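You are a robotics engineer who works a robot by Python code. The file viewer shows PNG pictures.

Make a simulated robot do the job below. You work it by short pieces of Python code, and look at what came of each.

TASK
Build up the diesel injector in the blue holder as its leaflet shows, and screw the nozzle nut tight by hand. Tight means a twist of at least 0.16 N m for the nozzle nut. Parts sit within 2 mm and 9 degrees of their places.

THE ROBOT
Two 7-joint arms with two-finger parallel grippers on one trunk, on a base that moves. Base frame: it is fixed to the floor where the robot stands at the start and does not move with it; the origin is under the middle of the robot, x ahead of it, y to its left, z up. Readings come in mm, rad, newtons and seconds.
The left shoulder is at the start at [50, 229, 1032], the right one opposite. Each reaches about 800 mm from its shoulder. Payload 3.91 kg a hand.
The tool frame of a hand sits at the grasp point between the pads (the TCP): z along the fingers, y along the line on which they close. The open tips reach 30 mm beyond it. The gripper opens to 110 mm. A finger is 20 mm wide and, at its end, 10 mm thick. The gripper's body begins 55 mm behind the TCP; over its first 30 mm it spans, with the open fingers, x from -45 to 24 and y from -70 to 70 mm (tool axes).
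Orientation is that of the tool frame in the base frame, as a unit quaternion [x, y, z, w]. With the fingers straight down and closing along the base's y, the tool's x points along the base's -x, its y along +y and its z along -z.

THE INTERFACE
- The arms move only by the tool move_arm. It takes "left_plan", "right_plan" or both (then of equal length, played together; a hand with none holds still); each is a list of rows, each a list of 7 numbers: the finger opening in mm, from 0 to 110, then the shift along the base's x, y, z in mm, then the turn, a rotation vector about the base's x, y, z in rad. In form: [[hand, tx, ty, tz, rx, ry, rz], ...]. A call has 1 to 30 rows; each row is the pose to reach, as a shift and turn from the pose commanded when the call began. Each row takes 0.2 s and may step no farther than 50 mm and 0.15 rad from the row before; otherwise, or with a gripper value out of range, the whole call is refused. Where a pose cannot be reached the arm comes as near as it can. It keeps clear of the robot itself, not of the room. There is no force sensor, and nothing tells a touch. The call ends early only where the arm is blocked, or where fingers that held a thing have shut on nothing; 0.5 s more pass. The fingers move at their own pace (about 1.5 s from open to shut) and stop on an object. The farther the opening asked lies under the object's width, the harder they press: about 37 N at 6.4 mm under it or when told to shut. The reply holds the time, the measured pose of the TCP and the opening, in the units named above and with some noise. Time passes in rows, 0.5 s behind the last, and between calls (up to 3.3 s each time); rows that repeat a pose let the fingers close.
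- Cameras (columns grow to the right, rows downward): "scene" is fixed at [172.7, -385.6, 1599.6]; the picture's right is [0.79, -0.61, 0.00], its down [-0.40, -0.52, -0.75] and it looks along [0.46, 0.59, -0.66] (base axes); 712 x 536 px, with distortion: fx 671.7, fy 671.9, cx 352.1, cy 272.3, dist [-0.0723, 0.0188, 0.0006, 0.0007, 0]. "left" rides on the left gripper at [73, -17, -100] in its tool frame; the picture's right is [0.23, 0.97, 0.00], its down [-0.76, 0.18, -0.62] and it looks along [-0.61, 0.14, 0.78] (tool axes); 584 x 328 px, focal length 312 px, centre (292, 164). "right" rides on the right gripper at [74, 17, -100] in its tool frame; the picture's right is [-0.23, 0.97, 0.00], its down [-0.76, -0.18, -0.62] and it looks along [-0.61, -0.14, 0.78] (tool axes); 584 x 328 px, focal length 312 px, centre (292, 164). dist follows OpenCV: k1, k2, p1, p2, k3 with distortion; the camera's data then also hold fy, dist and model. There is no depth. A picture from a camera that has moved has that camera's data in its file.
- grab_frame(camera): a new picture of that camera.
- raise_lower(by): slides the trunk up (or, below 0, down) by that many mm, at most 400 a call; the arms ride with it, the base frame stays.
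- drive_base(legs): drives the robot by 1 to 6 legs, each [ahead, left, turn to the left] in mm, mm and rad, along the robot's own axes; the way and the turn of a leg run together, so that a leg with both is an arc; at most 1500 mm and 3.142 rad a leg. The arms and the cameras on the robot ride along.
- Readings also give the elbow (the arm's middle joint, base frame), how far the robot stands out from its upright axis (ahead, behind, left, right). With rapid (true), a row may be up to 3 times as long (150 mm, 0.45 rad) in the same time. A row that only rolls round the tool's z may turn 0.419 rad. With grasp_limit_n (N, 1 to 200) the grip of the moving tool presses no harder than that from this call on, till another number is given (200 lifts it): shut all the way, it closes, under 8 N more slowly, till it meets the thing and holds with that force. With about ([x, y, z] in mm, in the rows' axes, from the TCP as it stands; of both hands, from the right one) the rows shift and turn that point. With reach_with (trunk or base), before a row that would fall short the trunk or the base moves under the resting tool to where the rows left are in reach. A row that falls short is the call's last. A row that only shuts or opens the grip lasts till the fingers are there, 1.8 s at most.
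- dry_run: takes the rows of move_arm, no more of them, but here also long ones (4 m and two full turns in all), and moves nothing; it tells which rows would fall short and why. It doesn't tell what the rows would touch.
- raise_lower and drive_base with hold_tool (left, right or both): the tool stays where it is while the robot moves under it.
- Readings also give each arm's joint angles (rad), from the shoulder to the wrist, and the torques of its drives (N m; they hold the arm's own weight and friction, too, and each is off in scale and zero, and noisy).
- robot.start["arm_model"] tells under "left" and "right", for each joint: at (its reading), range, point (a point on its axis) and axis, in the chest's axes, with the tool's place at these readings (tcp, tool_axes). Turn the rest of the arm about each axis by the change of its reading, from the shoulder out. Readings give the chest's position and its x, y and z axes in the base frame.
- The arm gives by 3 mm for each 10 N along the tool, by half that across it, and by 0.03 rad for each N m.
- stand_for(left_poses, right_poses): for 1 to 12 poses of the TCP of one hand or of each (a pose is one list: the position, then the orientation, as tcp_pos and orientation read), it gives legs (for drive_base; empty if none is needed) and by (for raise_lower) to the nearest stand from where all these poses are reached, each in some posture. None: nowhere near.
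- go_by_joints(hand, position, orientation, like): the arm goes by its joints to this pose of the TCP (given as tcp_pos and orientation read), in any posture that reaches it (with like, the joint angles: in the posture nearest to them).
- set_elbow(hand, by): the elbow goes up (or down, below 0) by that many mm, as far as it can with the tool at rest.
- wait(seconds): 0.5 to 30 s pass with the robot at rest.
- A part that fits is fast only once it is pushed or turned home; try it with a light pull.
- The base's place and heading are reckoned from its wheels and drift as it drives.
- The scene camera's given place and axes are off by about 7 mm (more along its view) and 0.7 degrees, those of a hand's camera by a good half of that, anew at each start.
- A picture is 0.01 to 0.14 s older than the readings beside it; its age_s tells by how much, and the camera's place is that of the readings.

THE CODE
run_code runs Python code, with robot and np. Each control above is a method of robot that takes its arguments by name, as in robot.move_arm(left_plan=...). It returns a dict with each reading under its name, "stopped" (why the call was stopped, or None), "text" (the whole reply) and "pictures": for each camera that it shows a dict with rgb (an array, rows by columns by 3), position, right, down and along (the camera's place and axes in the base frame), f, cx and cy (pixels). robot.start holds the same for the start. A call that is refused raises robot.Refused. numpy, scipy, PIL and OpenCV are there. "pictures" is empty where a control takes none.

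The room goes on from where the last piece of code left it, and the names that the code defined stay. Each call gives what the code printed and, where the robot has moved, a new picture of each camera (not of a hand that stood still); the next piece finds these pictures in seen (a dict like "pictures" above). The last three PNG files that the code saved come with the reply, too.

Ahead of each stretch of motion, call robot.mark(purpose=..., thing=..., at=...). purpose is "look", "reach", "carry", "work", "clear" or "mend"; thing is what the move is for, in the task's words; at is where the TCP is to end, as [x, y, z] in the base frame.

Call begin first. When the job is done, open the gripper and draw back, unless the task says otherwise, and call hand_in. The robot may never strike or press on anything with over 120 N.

Request:
begin()

```text
The code runs in /workdir/runs/start0.
time_s: 0.0
left_tcp_pos: [266.9, 110.2, 1186.9]
left_orientation: [-0.001, 1.0, -0.001, 0.001]
left_finger_gap: 109.9
left_joint angles: [2.382, 0.546, -1.316, 1.738, -0.686, 2.011, -1.639]
left_joint torques: [8.35, -0.17, 3.96, -3.38, 0.07, 0.05, -0.14]
left_elbow: [237.6, 375.4, 1236.0]
right_tcp_pos: [327.2, -130.8, 1206.3]
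right_orientation: [0.0, 1.0, -0.001, -0.001]
right_finger_gap: 110.0
right_joint angles: [2.506, 0.543, -1.593, 1.536, -0.73, 2.011, -1.958]
right_joint torques: [8.3, -0.77, 3.09, -2.45, 0.14, 0.03, -0.01]
right_elbow: [212.0, -370.1, 1251.5]
trunk travel left (down, up): [-252.0, 251.0]
robot x, y, heading: [1.9, 0.2, 0.004]
stands out: [372.0, 295.0, 439.0, 434.0]
chest position: [-0.2, -0.0, 1033.8]
chest axes: [[1.0, 0.0, 0.0], [0.0, 1.0, 0.0], [0.0, 0.0, 1.0]]
at 0 s; pictures: scene, right, left
```

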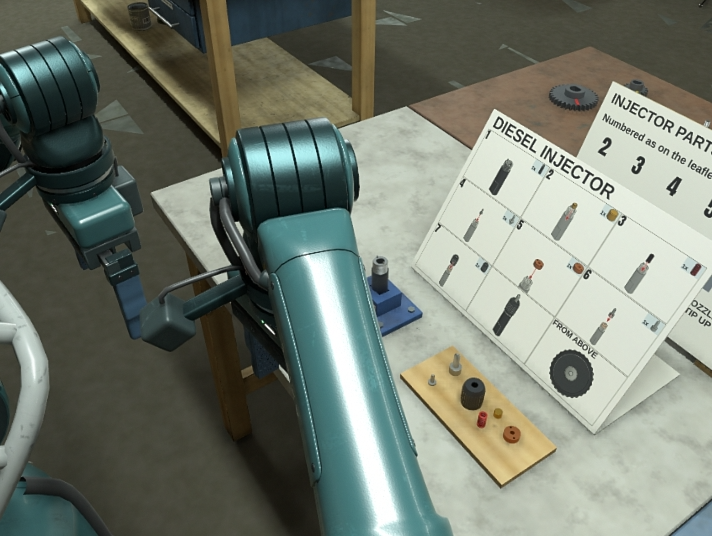

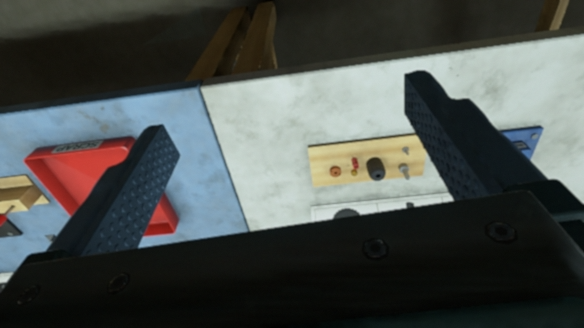

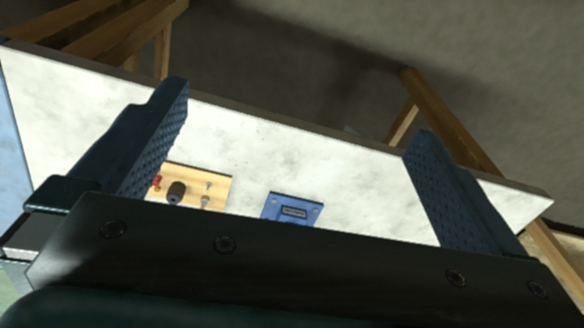

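```python
import cv2, json
from PIL import Image
S=robot.start
print(S.keys())
for k,v in S['pictures'].items():
    print(k,{a:(b if a!='rgb' else b.shape) for a,b in v.items()})
print(S['arm_model'])
def crop(img,box,s,name):
    x0,y0,x1,y1=box
    c=img[y0:y1,x0:x1]
    c=cv2.resize(c,None,fx=s,fy=s,interpolation=cv2.INTER_CUBIC)
    Image.fromarray(np.clip(c,0,255).astype(np.uint8)).save(name)
sc=S['pictures']['scene']['rgb']
crop(sc,(410,90,712,440),4,'a.png')
crop(sc,(340,240,570,500),5,'b.png')
```

```text
dict_keys(['stopped', 'text', 'time_s', 'left_tcp_pos', 'left_orientation', 'left_finger_gap', 'left_joint angles', 'left_joint torques', 'left_elbow', 'right_tcp_pos', 'right_orientation', 'right_finger_gap', 'right_joint angles', 'right_joint torques', 'right_elbow', 'trunk travel left (down, up)', 'robot x, y, heading', 'stands out', 'chest position', 'chest axes', 'pictures', 'arm_model'])
scene {'position': array([ 172.7, -385.6, 1599.6]), 'right': array([ 0.7913, -0.6114,  0.    ]), 'down': array([-0.4047, -0.5239, -0.7495]), 'along': array([ 0.4582,  0.5931, -0.662 ]), 'f': 671.7, 'cx': 352.1, 'cy': 272.3, 'fy': 671.9, 'dist': array([-0.0723,  0.0188,  0.0006,  0.0007,  0.    ]), 'model': 'radial', 'age_s': 0.037, 'rgb': (536, 712, 3)}
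right {'position': array([ 254.6, -113.9, 1306. ]), 'right': array([0.227 , 0.9739, 0.0017]), 'down': array([ 0.762 , -0.1787,  0.6225]), 'along': array([ 0.6065, -0.14  , -0.7826]), 'f': 311.8, 'cx': 292.0, 'cy': 164.0, 'age_s': 0.023, 'rgb': (328, 584, 3)}
left {'position': array([ 194.7,   93.1, 1286.9]), 'right': array([-0.2286,  0.9735, -0.0016]), 'down': array([0.7604, 0.1796, 0.6242]), 'along': array([ 0.6079,  0.1414, -0.7813]), 'f': 311.8, 'cx': 292.0, 'cy': 164.0, 'age_s': 0.029, 'rgb': (328, 584, 3)}
{'left': {'at': [2.38185, 0.54594, -1.31633, 1.73905, -0.68557, 2.00992, -1.63921], 'range': [[-1.15192, 2.96706], [-0.40143, 2.56563], [-2.56563, 2.56563], [0.03491, 2.51327], [-2.86234, 2.86234], [-2.00713, 2.00713], [-3.00197, 3.00197]], 'point': [[50.0, 164.6, 0.0], [50.0, 229.0, 0.0], [104.7, 277.3, 57.6], [235.8, 373.4, 202.8], [253.9, 294.2, 257.8], [266.7, 110.1, 344.8], [266.8, 110.1, 289.8]], 'axis': [[0.0, -1.0, 0.0], [-0.725, 0.0, 0.6887], [-0.5886, -0.5192, -0.6197], [0.7917, -0.2151, -0.5718], [-0.0627, 0.9024, -0.4263], [0.9976, 0.0698, 0.0011], [-0.0011, 0.0012, 1.0]], 'slides': [False, False, False, False, False, False, False], 'tcp': [266.9, 109.9, 154.8], 'tool_axes': [[-1.0, -0.0014, -0.0011], [-0.0014, 1.0, -0.0012], [0.0011, -0.0012, -1.0]]}, 'right': {'at': [2.50577, 0.54227, -1.59366, 1.53572, -0.72955, 2.00992, -1.95878], 'range': [[-1.15192, 2.96706], [-0.40143, 2.56563], [-2.56563, 2.56563], [0.03491, 2.51327], [-2.86234, 2.86234], [-2.00713, 2.00713], [-3.00197, 3.00197]], 'point': [[50.0, -164.6, 0.0], [50.0, -229.0, 0.0], [97.3, -277.0, 64.1], [214.2, -371.9, 221.7], [257.0, -302.4, 276.0], [326.9, -131.5, 362.8], [326.9, -131.5, 307.8]], 'axis': [[0.0, -1.0, 0.0], [0.8045, 0.0, -0.5939], [0.5087, -0.5161, 0.6891], [-0.7973, 0.0196, 0.6033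], [0.3425, 0.8377, 0.4254], [-0.9256, 0.3785, 0.0001], [0.0, 0.0003, -1.0]], 'slides': [False, False, False, False, False, False, False], 'tcp': [326.9, -131.4, 172.8], 'tool_axes': [[-1.0, 0.0001, 0.0], [0.0001, 1.0, 0.0003], [0.0, 0.0003, -1.0]]}}
at 0 s; pictures: a.png, b.png
```

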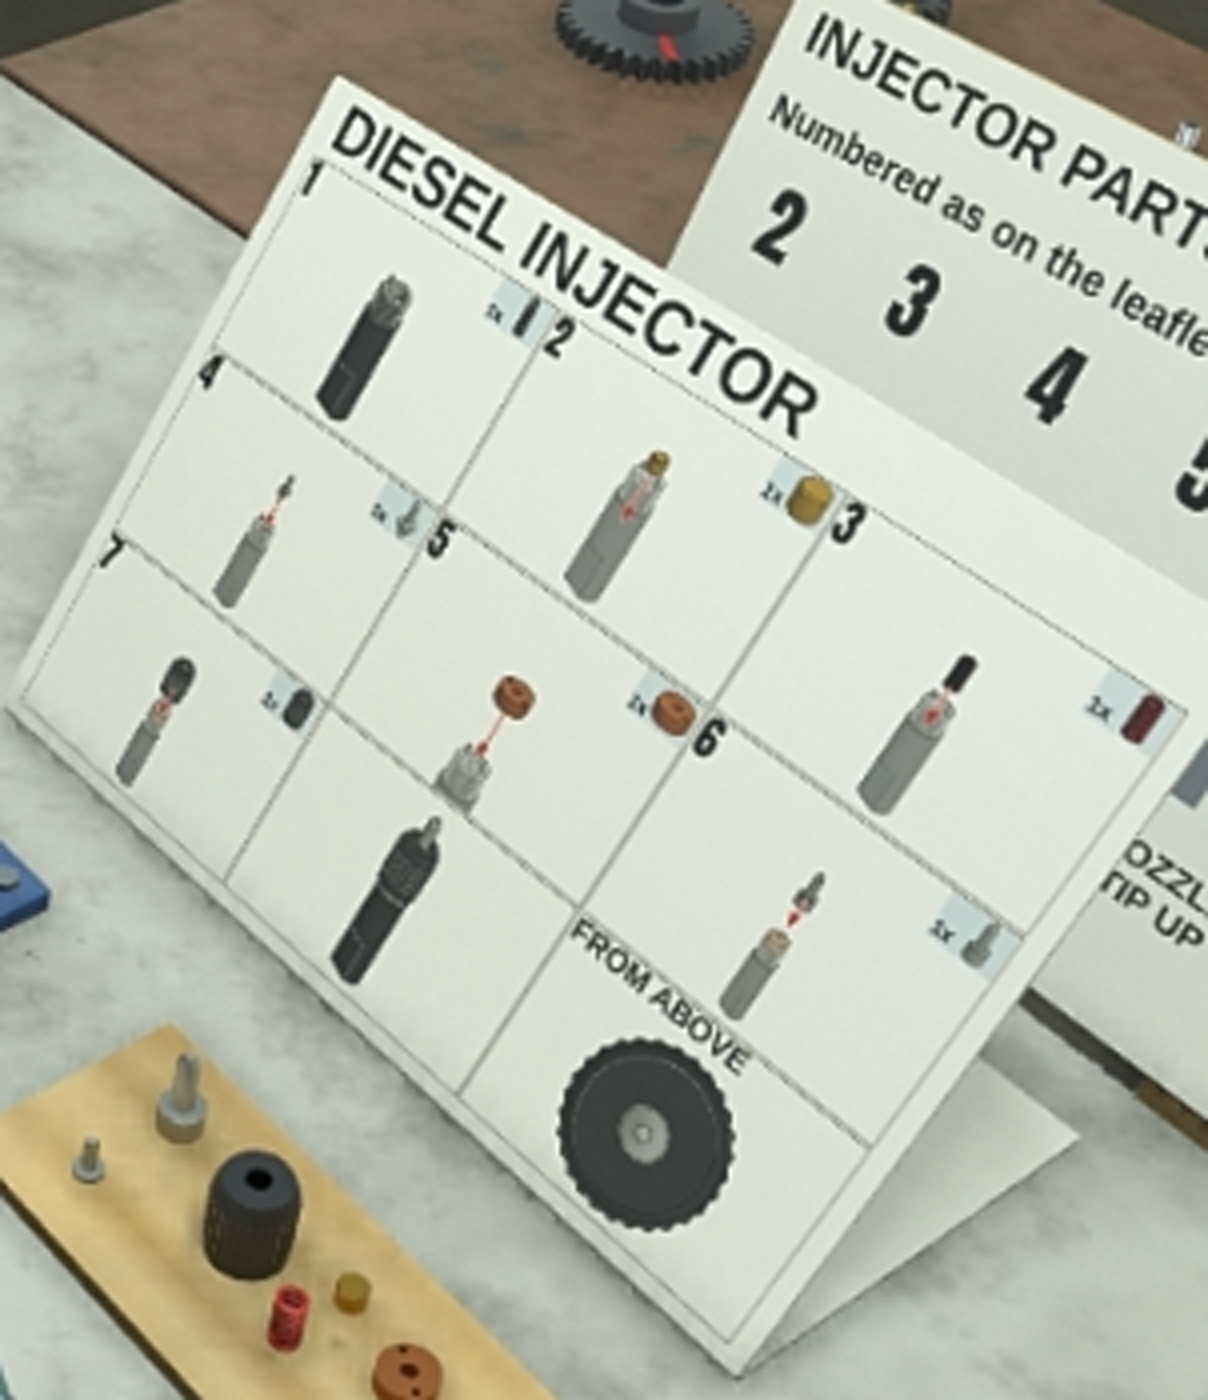

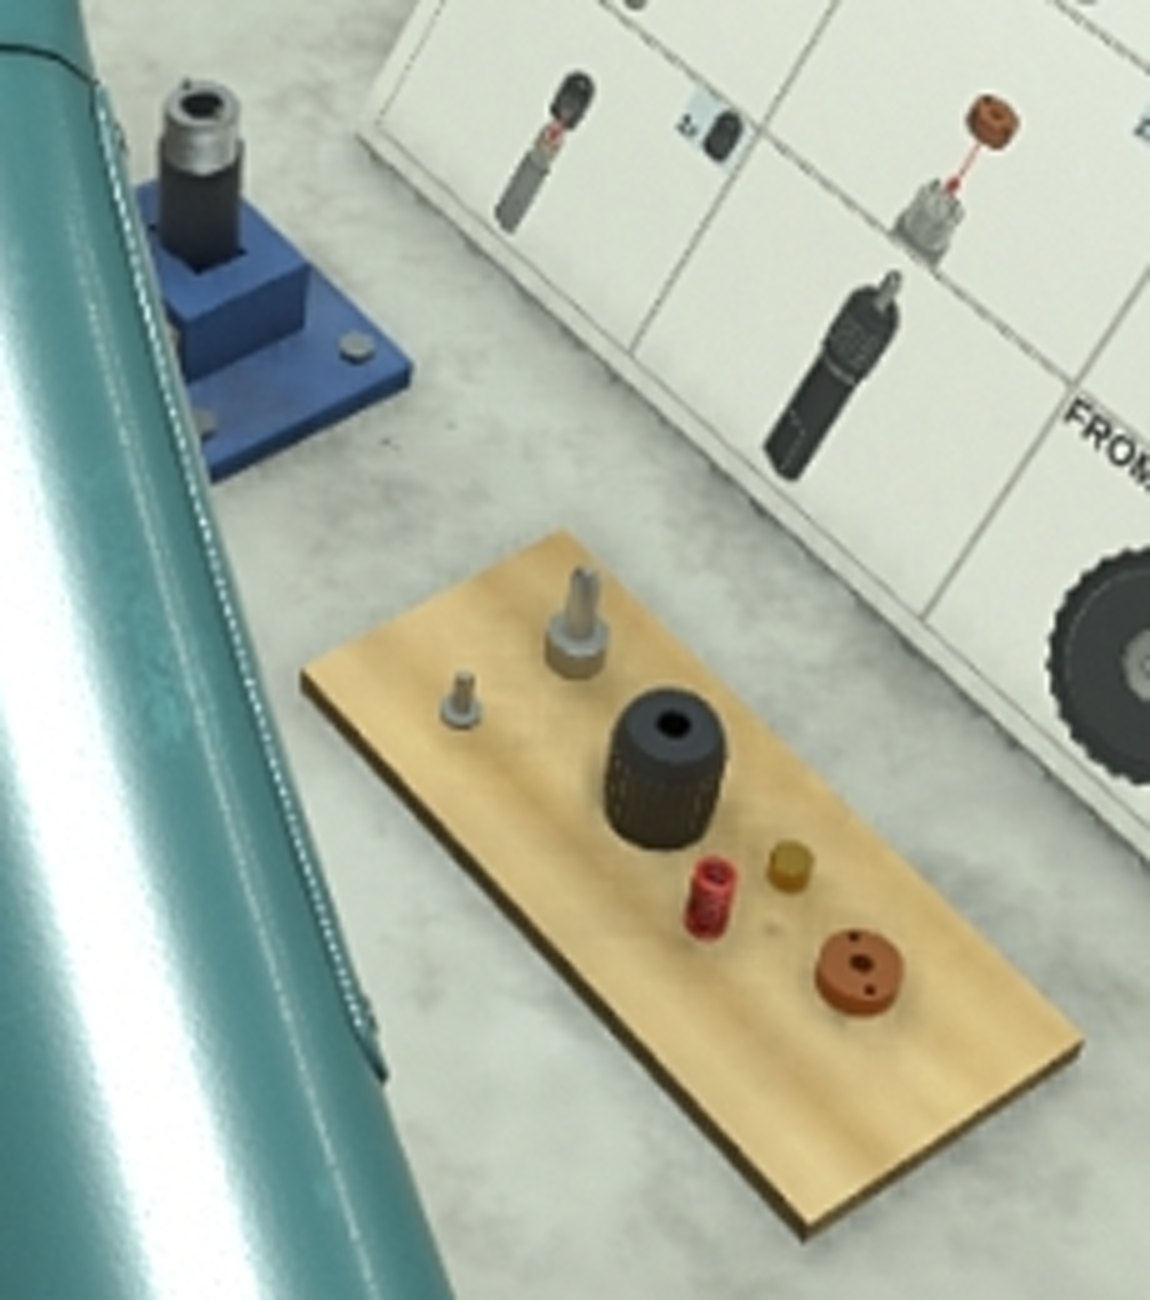

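```python
def avg(cam,n=12):
    acc=None
    ps=[]
    for i in range(n):
        r=robot.grab_frame(camera=cam)
        p=r['pictures'][cam]
        ps.append(p)
        acc=p['rgb'].astype(np.float32) if acc is None else acc+p['rgb']
    q=dict(ps[-1]); q['rgb']=acc/n
    for k in ['position','right','down','along']:
        q[k]=np.mean([p[k] for p in ps],0)
    return q
r=robot.grab_frame(camera='scene'); print(r['text'], r.keys())
A0={c:avg(c,16) for c in ['scene','left','right']}
r=robot.grab_frame(camera='scene'); print(r['text'])
sc=A0['scene']['rgb']
src=np.float32([[494.5,109],[730,252],[594,434],[412,268]])
src=np.float32([[489.3,129.3],[706.5,267.5],[592,425],[416,264]])
H=cv2.getPerspectiveTransform(src,np.float32([[20,20],[1480,20],[1480,1100],[20,1100]]))
w=cv2.warpPerspective(sc,H,(1500,1120),flags=cv2.INTER_LANCZOS4)
Image.fromarray(np.clip(w,0,255).astype(np.uint8)).save('a.png')
crop(sc,(355,245,425,335),12,'b.png')
crop(sc,(415,340,535,455),10,'c.png')
```

```text
taken dict_keys(['stopped', 'text', 'taken', 'pictures'])
taken
at 0 s; pictures: a.png, b.png, c.png
```

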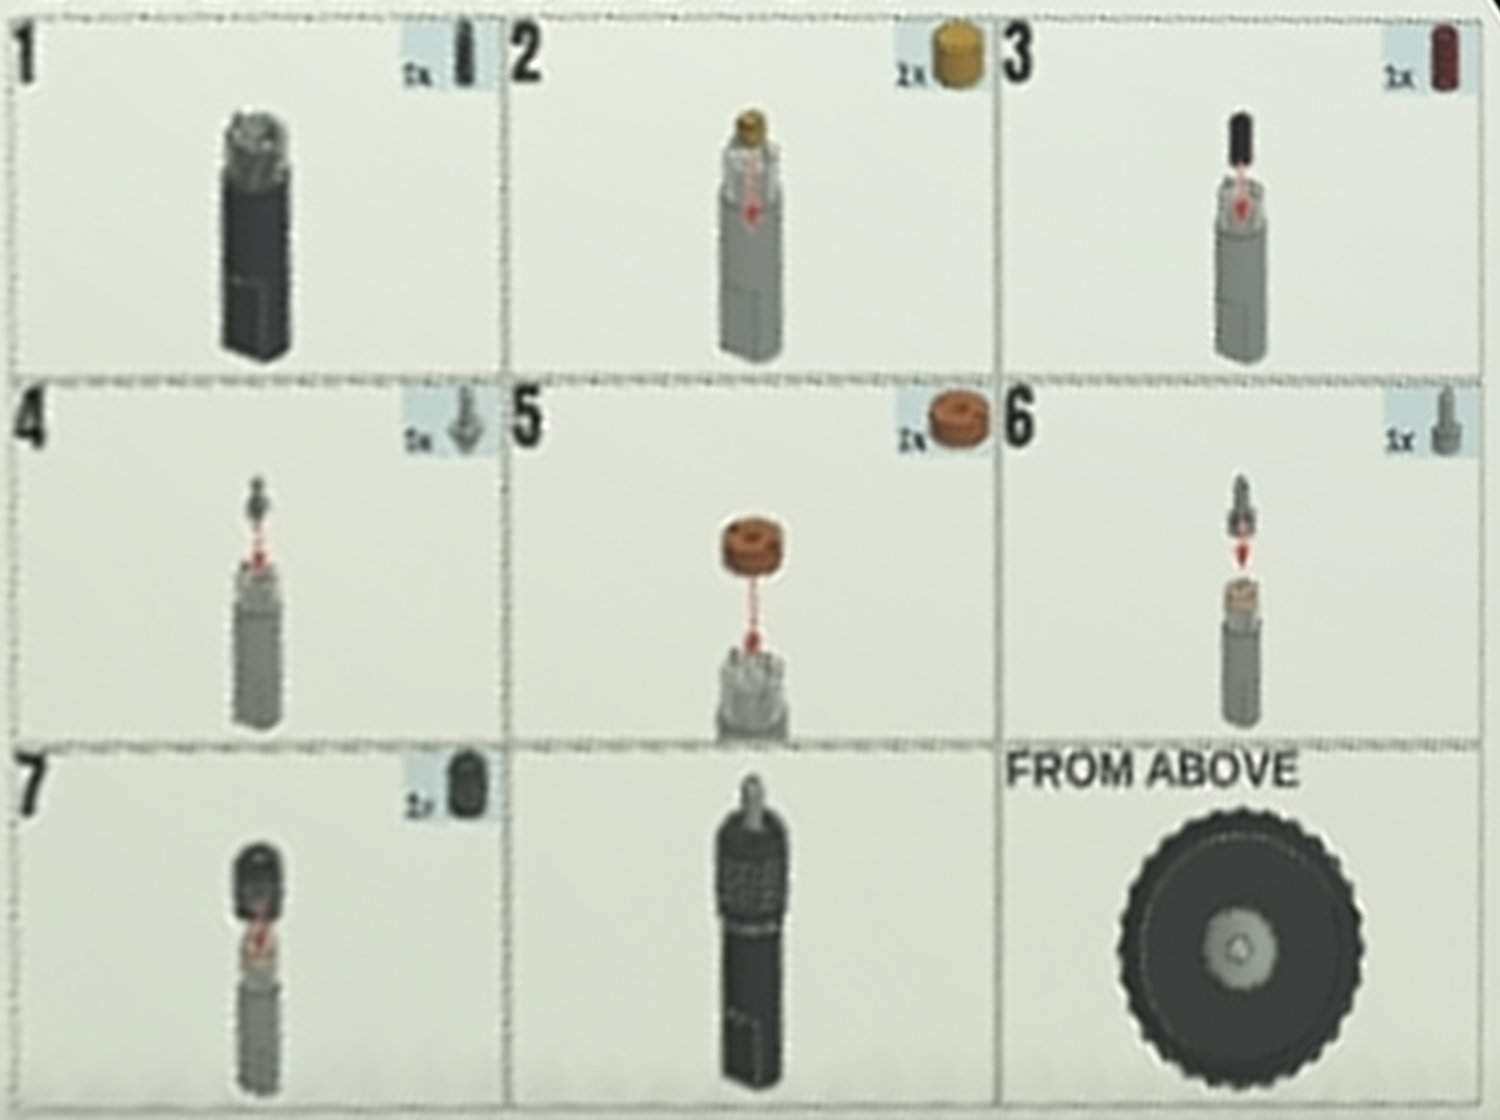

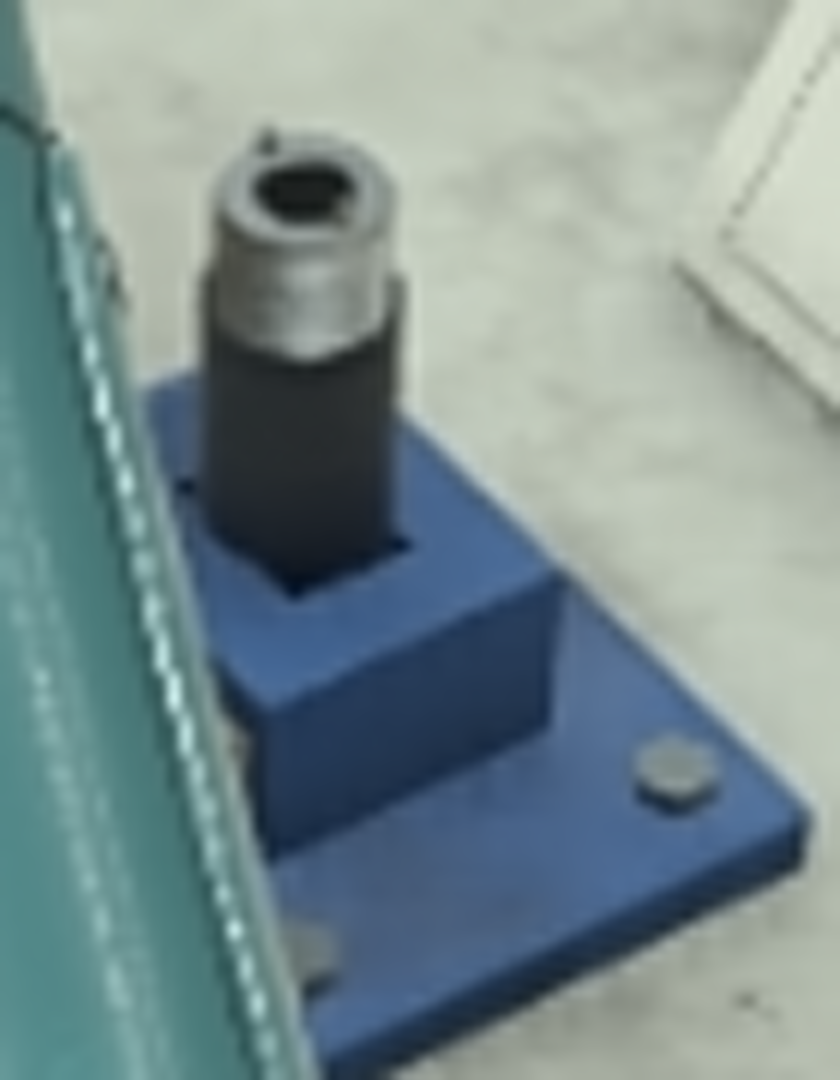

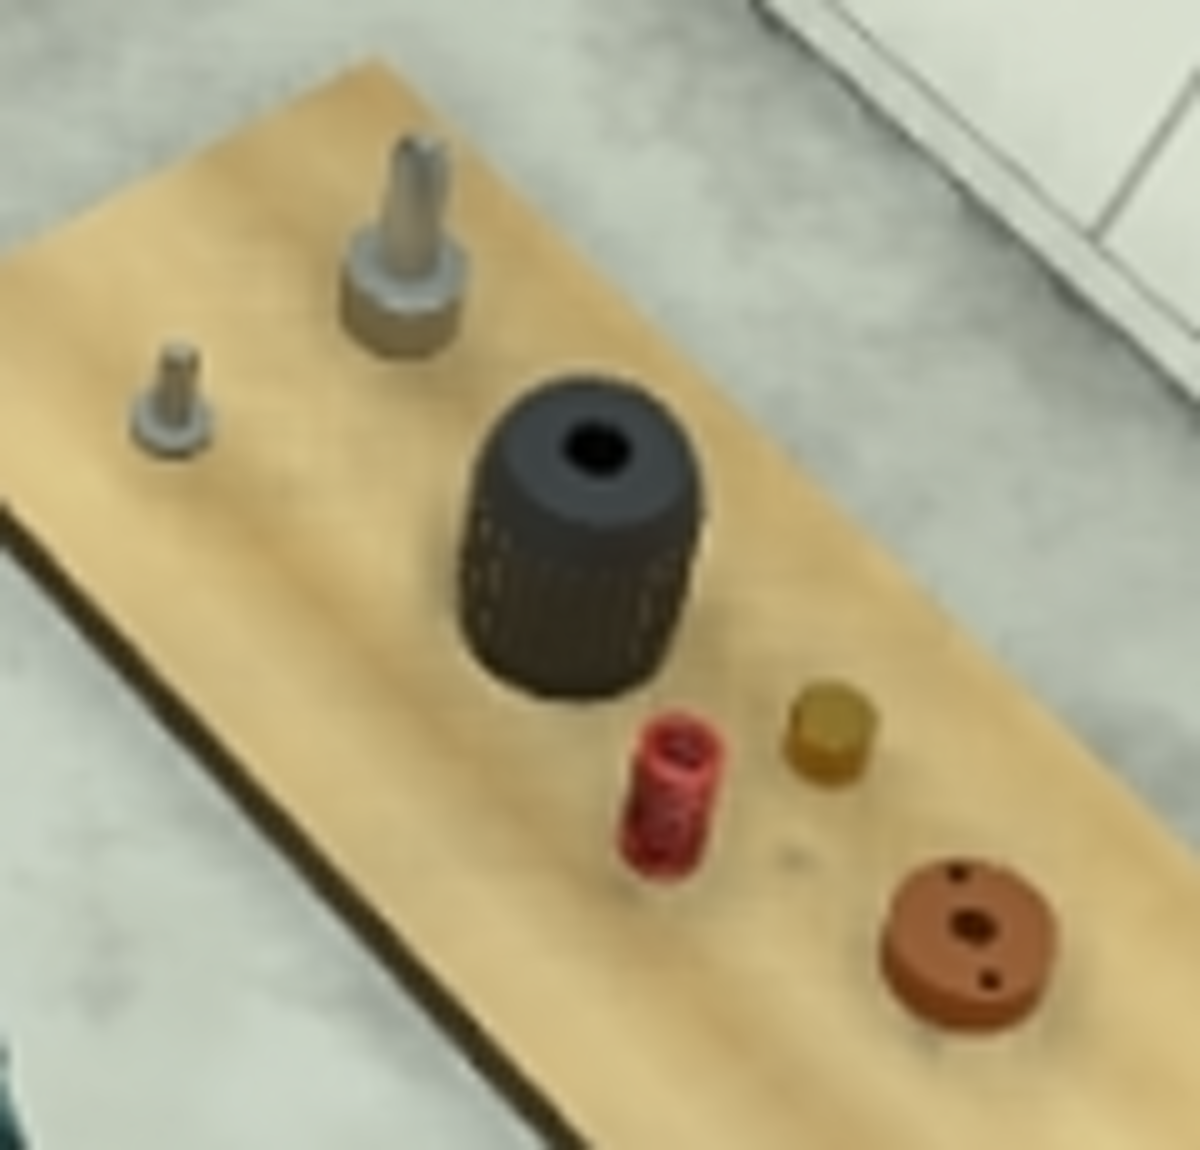

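```python
crop(A0['right']['rgb'],(295,110,555,230),6,'a.png')
crop(A0['left']['rgb'],(135,145,335,240),7,'b.png')
crop(sc,(570,70,712,380),4,'c.png')
```

```text
at 0 s; pictures: a.png, b.png, c.png
```

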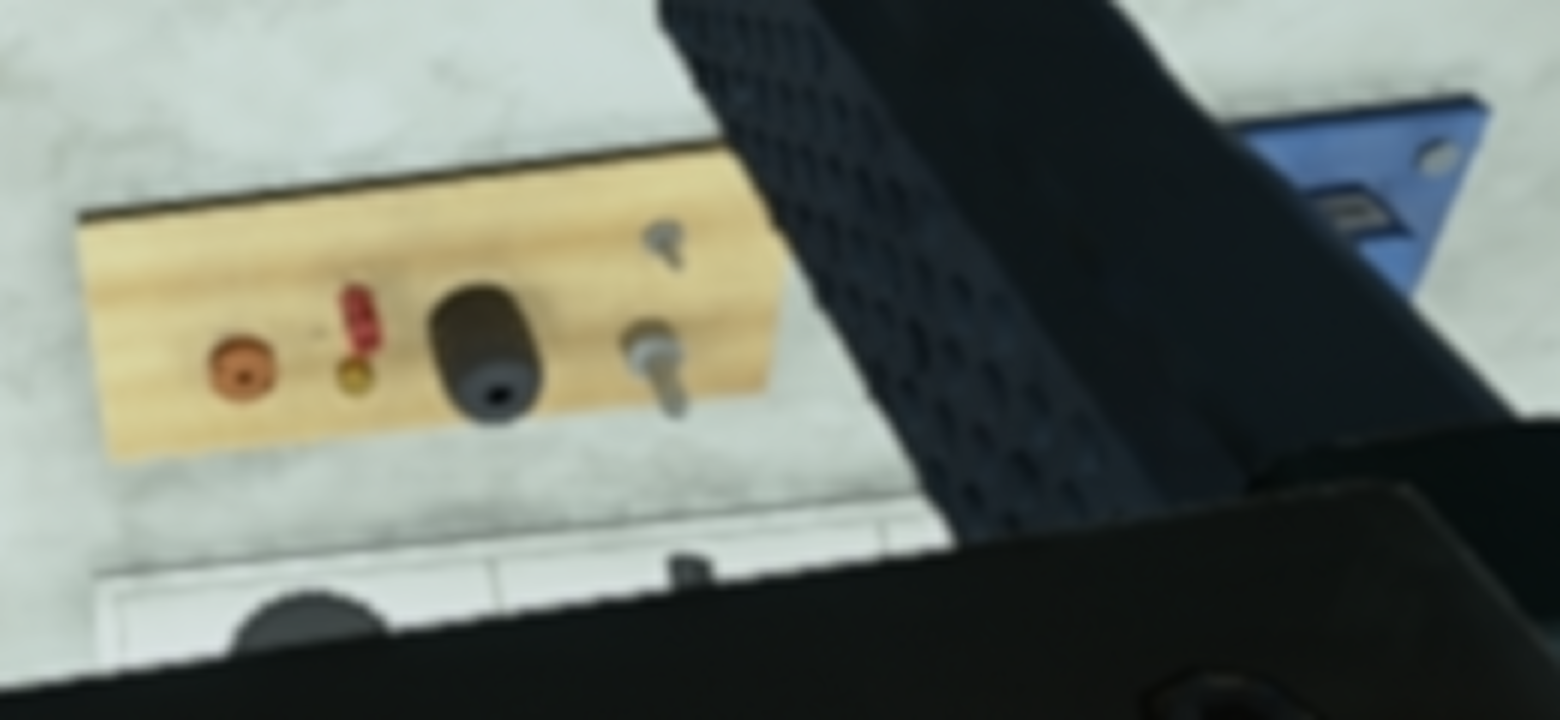

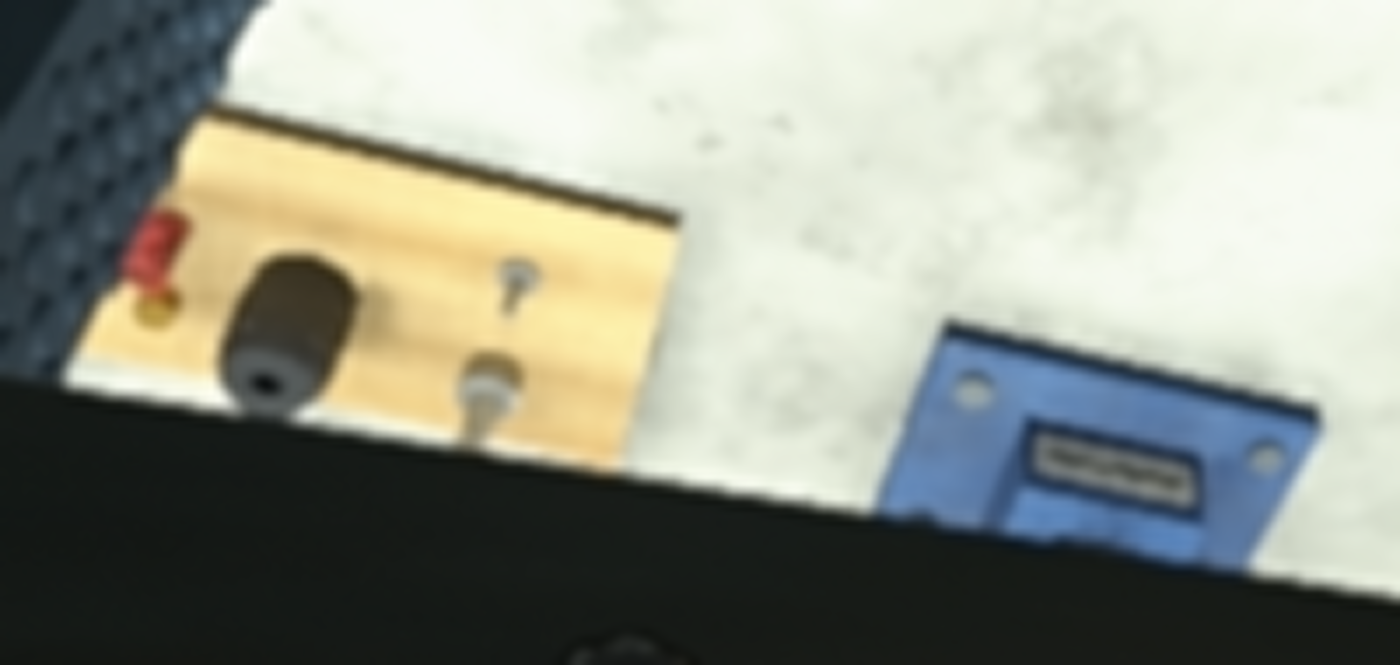

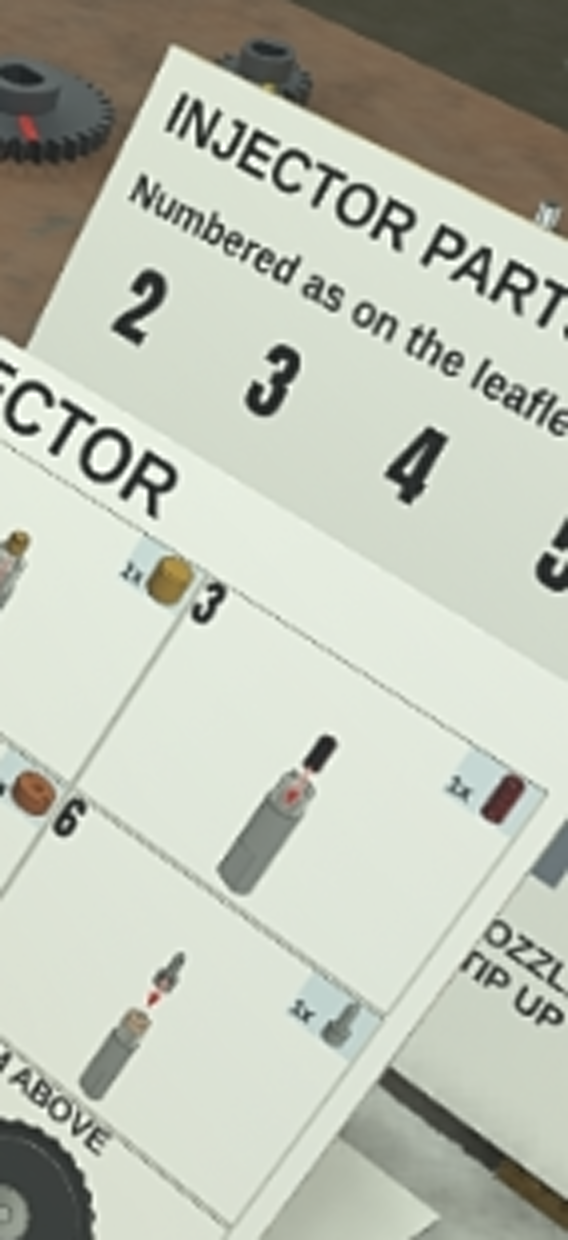

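```python
from scipy.spatial.transform import Rotation as Rot
from scipy.optimize import least_squares
np.set_printoptions(precision=2,suppress=True,linewidth=160)
def camR(p): return np.stack([p['right'],p['down'],p['along']],1)
def proj(p,X):
    X=np.atleast_2d(np.array(X,float))
    c=(X-p['position'])@camR(p)
    x=c[:,0]/c[:,2]; y=c[:,1]/c[:,2]
    if 'dist' in p:
        k1,k2,p1,p2,k3=p['dist']; r2=x*x+y*y
        f=1+k1*r2+k2*r2*r2+k3*r2**3
        x,y=x*f+2*p1*x*y+p2*(r2+2*x*x), y*f+p1*(r2+2*y*y)+2*p2*x*y
    return np.stack([p['f']*x+p['cx'],p.get('fy',p['f'])*y+p['cy']],1)
def ray(p,uv):
    x=(uv[0]-p['cx'])/p['f']; y=(uv[1]-p['cy'])/p.get('fy',p['f'])
    if 'dist' in p:
        x,y=cv2.undistortPoints(np.array([[[x,y]]],float),np.eye(3),np.array(p['dist']))[0,0]
    d=camR(p)@np.array([x,y,1]); return d/np.linalg.norm(d)
def onz(p,uv,z):
    d=ray(p,uv); return p['position']+d*(z-p['position'][2])/d[2]
def tri(obs):
    A=np.zeros((3,3));b=np.zeros(3)
    for p,uv in obs:
        d=ray(p,uv);M=np.eye(3)-np.outer(d,d);A+=M;b+=M@p['position']
    X=np.linalg.solve(A,b)
    return X,[proj(p,X)[0]-uv for p,uv in obs]
s_=lambda x,y:(415+x/10,340+y/10)
r_=lambda x,y:(295+x/6,110+y/6)
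l_=lambda x,y:(135+x/7,145+y/7)
Sc,Rr,Ll=A0['scene'],A0['right'],A0['left']
O0={'nut_top':[(Sc,s_(597,448)),(Rr,r_(497,393)),(Ll,l_(265,382))],
'disc_top':[(Sc,s_(972,927)),(Rr,r_(244,376))],
'shim_top':[(Sc,s_(833,717)),(Rr,r_(356,380))],
'spring_top':[(Sc,s_(682,745)),(Rr,r_(366,340)),(Ll,l_(143,272))],
'pin_top':[(Sc,s_(179,352)),(Rr,r_(677,265)),(Ll,l_(508,310))],
'pin_fl':[(Sc,s_(173,418)),(Rr,r_(663,237)),(Ll,l_(518,276))],
'noz_top':[(Sc,s_(422,143)),(Rr,r_(679,412))],
'noz_sh':[(Sc,s_(407,265)),(Rr,r_(657,353)),(Ll,l_(489,392))],
'board_nl':[(Sc,(340+301/5,240+670/5)),(Ll,l_(681,227))],
'board_nr':[(Sc,(340+805/5,240+1226/5)),(Rr,r_(78,224))],
'board_fr':[(Sc,(340+1083/5,240+1041/5)),(Rr,r_(112,465))],
'board_fl':[(Sc,s_(378,55)),(Rr,r_(768,390))],
}
for k,o in O0.items():
    X,e=tri(o);print(k,X,np.array(e).ravel())
```

```text
nut_top [658.46 -33.49 871.56] [ 1.26  8.1   6.15  0.96 -1.96  1.86]
disc_top [ 636.65 -115.47  875.37] [-2.09  6.7   2.62  4.12]
shim_top [646.83 -81.94 874.99] [-1.89  6.93  2.91  4.25]
spring_top [639.52 -69.57 857.94] [ 0.79  8.6   6.03  0.82 -2.25  2.23]
pin_top [638.3   26.24 850.03] [ 1.14  7.85  6.06  0.8  -1.51  1.99]
pin_fl [638.22  25.99 835.85] [ 1.    7.68  5.91  0.9  -1.5   1.8 ]
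noz_top [657.34   7.97 900.55] [-0.85  6.77  3.75  4.06]
noz_sh [680.27  22.   842.27] [ 1.05  7.89  5.68  1.07 -1.34  1.91]
board_nl [612.87  72.79 835.16] [-1.51  4.2   0.56  3.26]
board_nr [ 573.88 -155.22  868.43] [-2.88  6.2   2.12  4.17]
board_fr [ 671.07 -162.79  865.91] [-1.74  5.97  2.18  3.42]
board_fl [692.72  47.1  860.58] [-0.62  6.34  3.62  3.65]
at 0 s; pictures: none, as the robot has not moved
```

```python
def toolpose(r,h): return np.array(r[h+'_tcp_pos'],float),Rot.from_quat(r[h+'_orientation']).as_matrix()
def show(p,box,s,name,pts=None,lines=None,gamma=1.0):
    x0,y0,x1,y1=box
    c=np.asarray(p['rgb'],np.float32)[y0:y1,x0:x1]
    c=cv2.resize(c,None,fx=s,fy=s,interpolation=cv2.INTER_CUBIC)
    c=(255*(np.clip(c,0,255)/255)**gamma).astype(np.uint8).copy()
    if pts is not None:
        for u in pts:
            cv2.drawMarker(c,(int(round((u[0]-x0)*s-.5)),int(round((u[1]-y0)*s-.5))),(255,0,255),cv2.MARKER_CROSS,9,1)
    if lines is not None:
        for L in lines:
            q=np.round(((np.array(L)-[x0,y0])*s-.5)*16).astype(np.int32)
            cv2.polylines(c,[q],False,(0,255,0),1,cv2.LINE_AA,4)
    if name: Image.fromarray(c).save(name)
    return c
for h,n in (('left','a.png'),('right','b.png')):
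    t,R=toolpose(S,h); p=A0[h]
    print(h,R.T@(p['position']-t)); print(np.round(R.T@camR(p),4).tolist())
    P=[t+R@np.array([x,y,z]) for x in(-10,10) for y in(-55,55) for z in (30,0,-30)]
    show(p,(0,0,584,328),3,n,pts=proj(p,P),gamma=0.5)
for z in (820,830,840):
    print(z,'table corner',onz(Sc,(151,192),z),onz(Ll,(553,201),z),onz(Ll,(0,45),z),onz(Rr,(203,86),z))
    print('  leaflet',onz(Sc,(412,268),z),onz(Sc,(594,434),z),'holder',onz(Sc,(422,317),z),onz(Ll,l_(948,320),z),onz(Ll,l_(1320,410),z))
pp=[robot.grab_frame(camera='left')['pictures']['left'] for i in range(5)]
for p in pp: print(p['position'],p['along'].tolist(),p['age_s'])
```

```text
left [  72.03  -17.16 -100.11]
[[0.2267, -0.762, -0.6066], [0.974, 0.1768, 0.1417], [-0.0008, -0.623, 0.7822]]
right [ 72.8   16.7  -99.59]
[[-0.227, -0.7608, -0.6081], [0.9739, -0.1799, -0.1384], [-0.0041, -0.6237, 0.7817]]
820 table corner [538.33 761.07 820.  ] [528.63 737.28 820.  ] [ 438.59 -291.61  820.  ] [ 436.35 -307.14  820.  ]
  leaflet [803.06 257.24 820.  ] [ 770.93 -161.63  820.  ] holder [735.22 155.98 820.  ] [636.68 150.48 820.  ] [647.65 267.8  820.  ]
830 table corner [533.64 746.36 830.  ] [521.48 723.48 830.  ] [ 433.36 -283.37  830.  ] [ 432.61 -303.17  830.  ]
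  leaflet [794.97 249.   830.  ] [ 763.26 -164.5   830.  ] holder [728.   149.03 830.  ] [627.21 149.25 830.  ] [637.95 264.06 830.  ]
840 table corner [528.95 731.66 840.  ] [514.33 709.68 840.  ] [ 428.14 -275.13  840.  ] [ 428.87 -299.19  840.  ]
  leaflet [786.89 240.75 840.  ] [ 755.58 -167.37  840.  ] holder [720.78 142.08 840.  ] [617.74 148.03 840.  ] [628.25 260.32 840.  ]
[ 194.7   93.1 1286.9] [0.6079, 0.1414, -0.7813] 0.029
[ 194.7   93.1 1286.9] [0.6079, 0.1414, -0.7813] 0.029
[ 194.7   93.1 1286.9] [0.6079, 0.1414, -0.7813] 0.029
[ 194.7   93.1 1286.9] [0.6079, 0.1414, -0.7813] 0.029
[ 194.7   93.1 1286.9] [0.6079, 0.1414, -0.7813] 0.029
at 0 s; pictures: a.png, b.png
```

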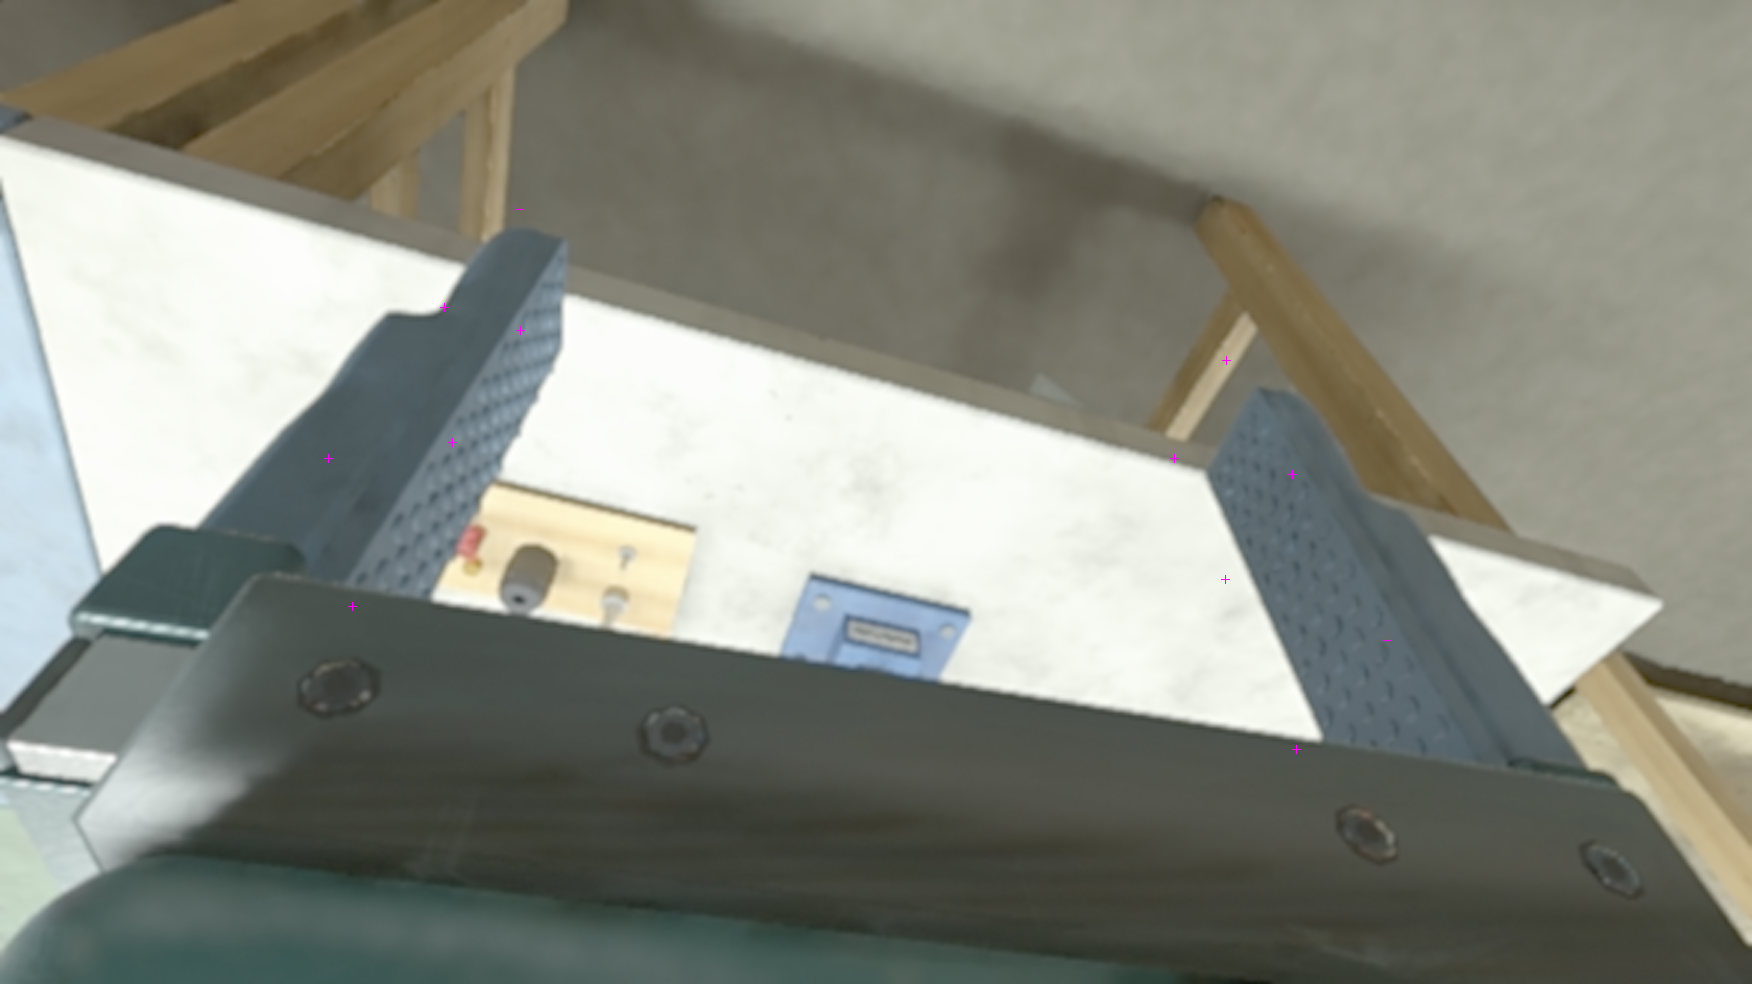

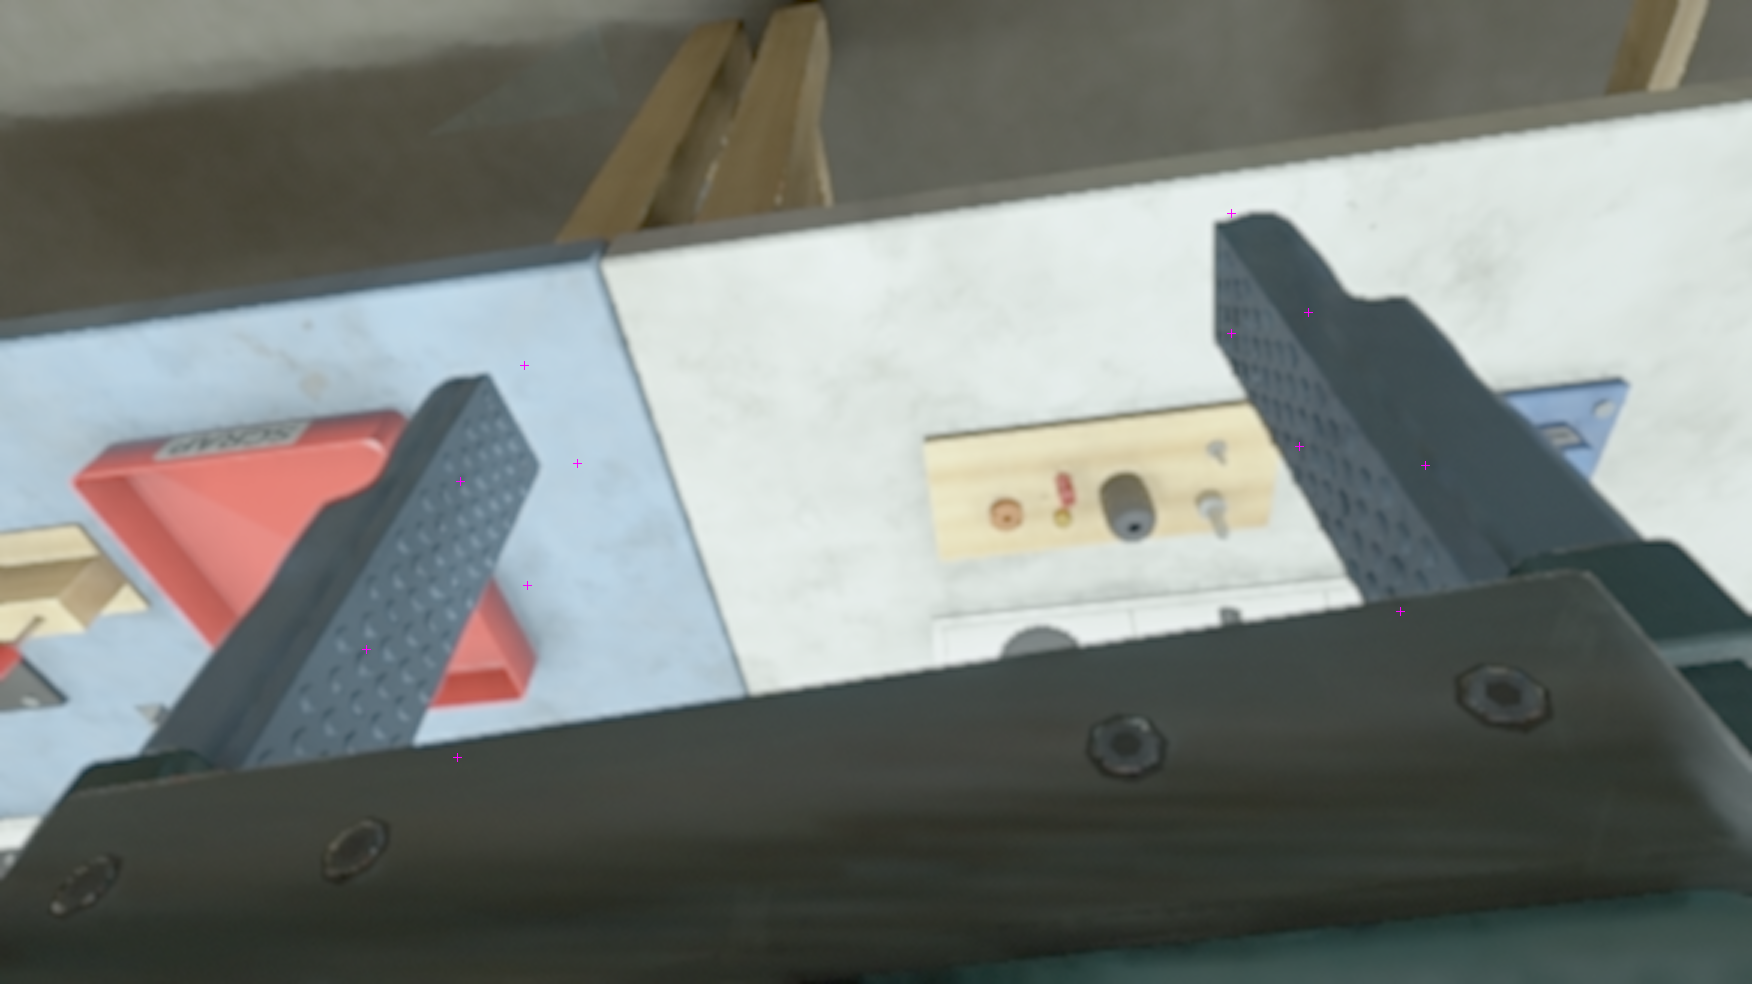

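```python
print(np.abs(pp[0]['rgb'].astype(int)-pp[1]['rgb']).mean())
def adj(p,d):
    q=dict(p); R=camR(p); 
    q['position']=p['position']+R@d[:3]
    R2=R@Rot.from_rotvec(d[3:6]).as_matrix()
    q['right'],q['down'],q['along']=R2.T
    return q
O0['tab_l']=[(Sc,(151,192)),(Ll,(554,201))]
O0['hold_nl']=[(Rr,r_(1490,112)),(Ll,l_(1322,428))]
O0['leaf_r']=[(Sc,(594.3,434)),(Rr,r_(96,578))]
names=list(O0); cid={id(Sc):0,id(Ll):1,id(Rr):2}
fing={'left':[((10,-55,30),(567,241)),((-10,-55,30),(562,350)),((10,55,30),(1260,387)),((-10,55,30),(1208,474))],
'right':[((10,-55,30),(488,374)),((-10,-55,30),(540,465)),((10,55,30),(1215,224)),((-10,55,30),(1216,338))]}
def res(v):
    C=[adj(p,v[6*i:6*i+6]) for i,p in enumerate([Sc,Ll,Rr])]
    X=dict(zip(names,v[18:].reshape(-1,3))); e=[]
    for k in names:
        for p,uv in O0[k]: e+=list((proj(C[cid[id(p)]],X[k])[0]-uv)/0.5)
    for i,(a,b) in enumerate([(6,.01),(4,.006),(4,.006)]): e+=list(v[6*i:6*i+3]/a)+list(v[6*i+3:6*i+6]/b)
    zs=np.array([X[k][2] for k in names if k.startswith('board')]); e+=list((zs-zs.mean())/.3)
    e.append((X['tab_l'][2]-X['leaf_r'][2])/2)
    for i,h in ((1,'left'),(2,'right')):
        t,R=toolpose(S,h)
        for P,uv in fing[h]: e+=list((proj(C[i],t+R@np.array(P))[0]-np.array(uv)/3)/2)
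    return np.array(e)
v0=np.r_[np.zeros(18),np.ravel([tri(O0[k])[0] for k in names])]
o=least_squares(res,v0,x_scale='jac'); print(o.cost)
for i in range(3): print(o.x[6*i:6*i+3],np.degrees(o.x[6*i+3:6*i+6]))
X0=dict(zip(names,o.x[18:].reshape(-1,3)))
for k in names: print(k,X0[k])
Sc1,Ll1,Rr1=[adj(p,o.x[6*i:6*i+6]) for i,p in enumerate([Sc,Ll,Rr])]
dL0=o.x[6:12].copy()
print('legs',onz(Ll1,(405,67),0),onz(Rr1,(240,8),0),onz(Rr1,(267,3),0),onz(Sc1,(237,440),0))
zt=X0['leaf_r'][2]
print('edge',onz(Rr1,(203,86),zt),onz(Ll1,(0,45),zt))
print('holder',onz(Sc1,(355+812/12,245+815/12),zt+8),onz(Ll1,l_(943,335),zt+8),onz(Ll1,l_(1322,428),zt+8))
for z in (900,920,940): print(onz(Sc1,(355+305/12,245+190/12),z))
for z in (1000,1030,1060): print('leaf top',onz(Sc1,(494.5,109),z))
print(onz(Sc1,(412,268),zt))
q=[0,1,0,0]
print(robot.stand_for(left_poses=[[660,-110,870]+q,[685,200,960]+q,[685,200,1020]+q])['text'])
```

```text
0.8511213665218844
10.999786976394521
[-0.12  6.27 -3.92] [-0.65  0.04  0.17]
[-5.38 -3.53 -1.98] [-0.08 -0.23 -0.09]
[ 3.61 -1.38  4.07] [ 0.09  0.22 -0.15]
nut_top [652.3  -38.88 870.46]
disc_top [ 652.94 -113.2   841.59]
shim_top [663.34 -78.06 841.48]
spring_top [634.52 -74.65 855.99]
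pin_top [631.62  20.17 849.71]
pin_fl [631.73  19.91 835.3 ]
noz_top [670.7   14.37 872.21]
noz_sh [673.39  15.97 841.83]
board_nl [607.15  61.86 831.06]
board_nr [ 589.38 -154.66  831.08]
board_fr [ 688.75 -162.8   831.1 ]
board_fl [706.58  54.56 831.07]
tab_l [521.24 719.4  826.08]
hold_nl [640.61 257.26 833.84]
leaf_r [ 749.73 -179.12  825.93]
legs [575.59 658.77   0.  ] [ 479.22 -360.76    0.  ] [ 485.55 -255.73    0.  ] [568.04 652.9    0.  ]
edge [ 434.93 -298.15  825.93] [ 434.06 -295.99  825.93]
holder [714.91 132.02 833.93] [628.24 140.09 833.93] [639.69 256.87 833.93]
[692.55 213.08 900.  ]
[677.51 195.75 920.  ]
[662.48 178.43 940.  ]
leaf top [1052.4   323.79 1000.  ]
leaf top [1008.01  287.9  1030.  ]
leaf top [ 963.61  252.   1060.  ]
[779.22 229.24 825.93]
legs: [[150.0, -75.0, 0.0], [0.0, 0.0, -0.262]]
by: 0.0
at 0 s; pictures: scene
```

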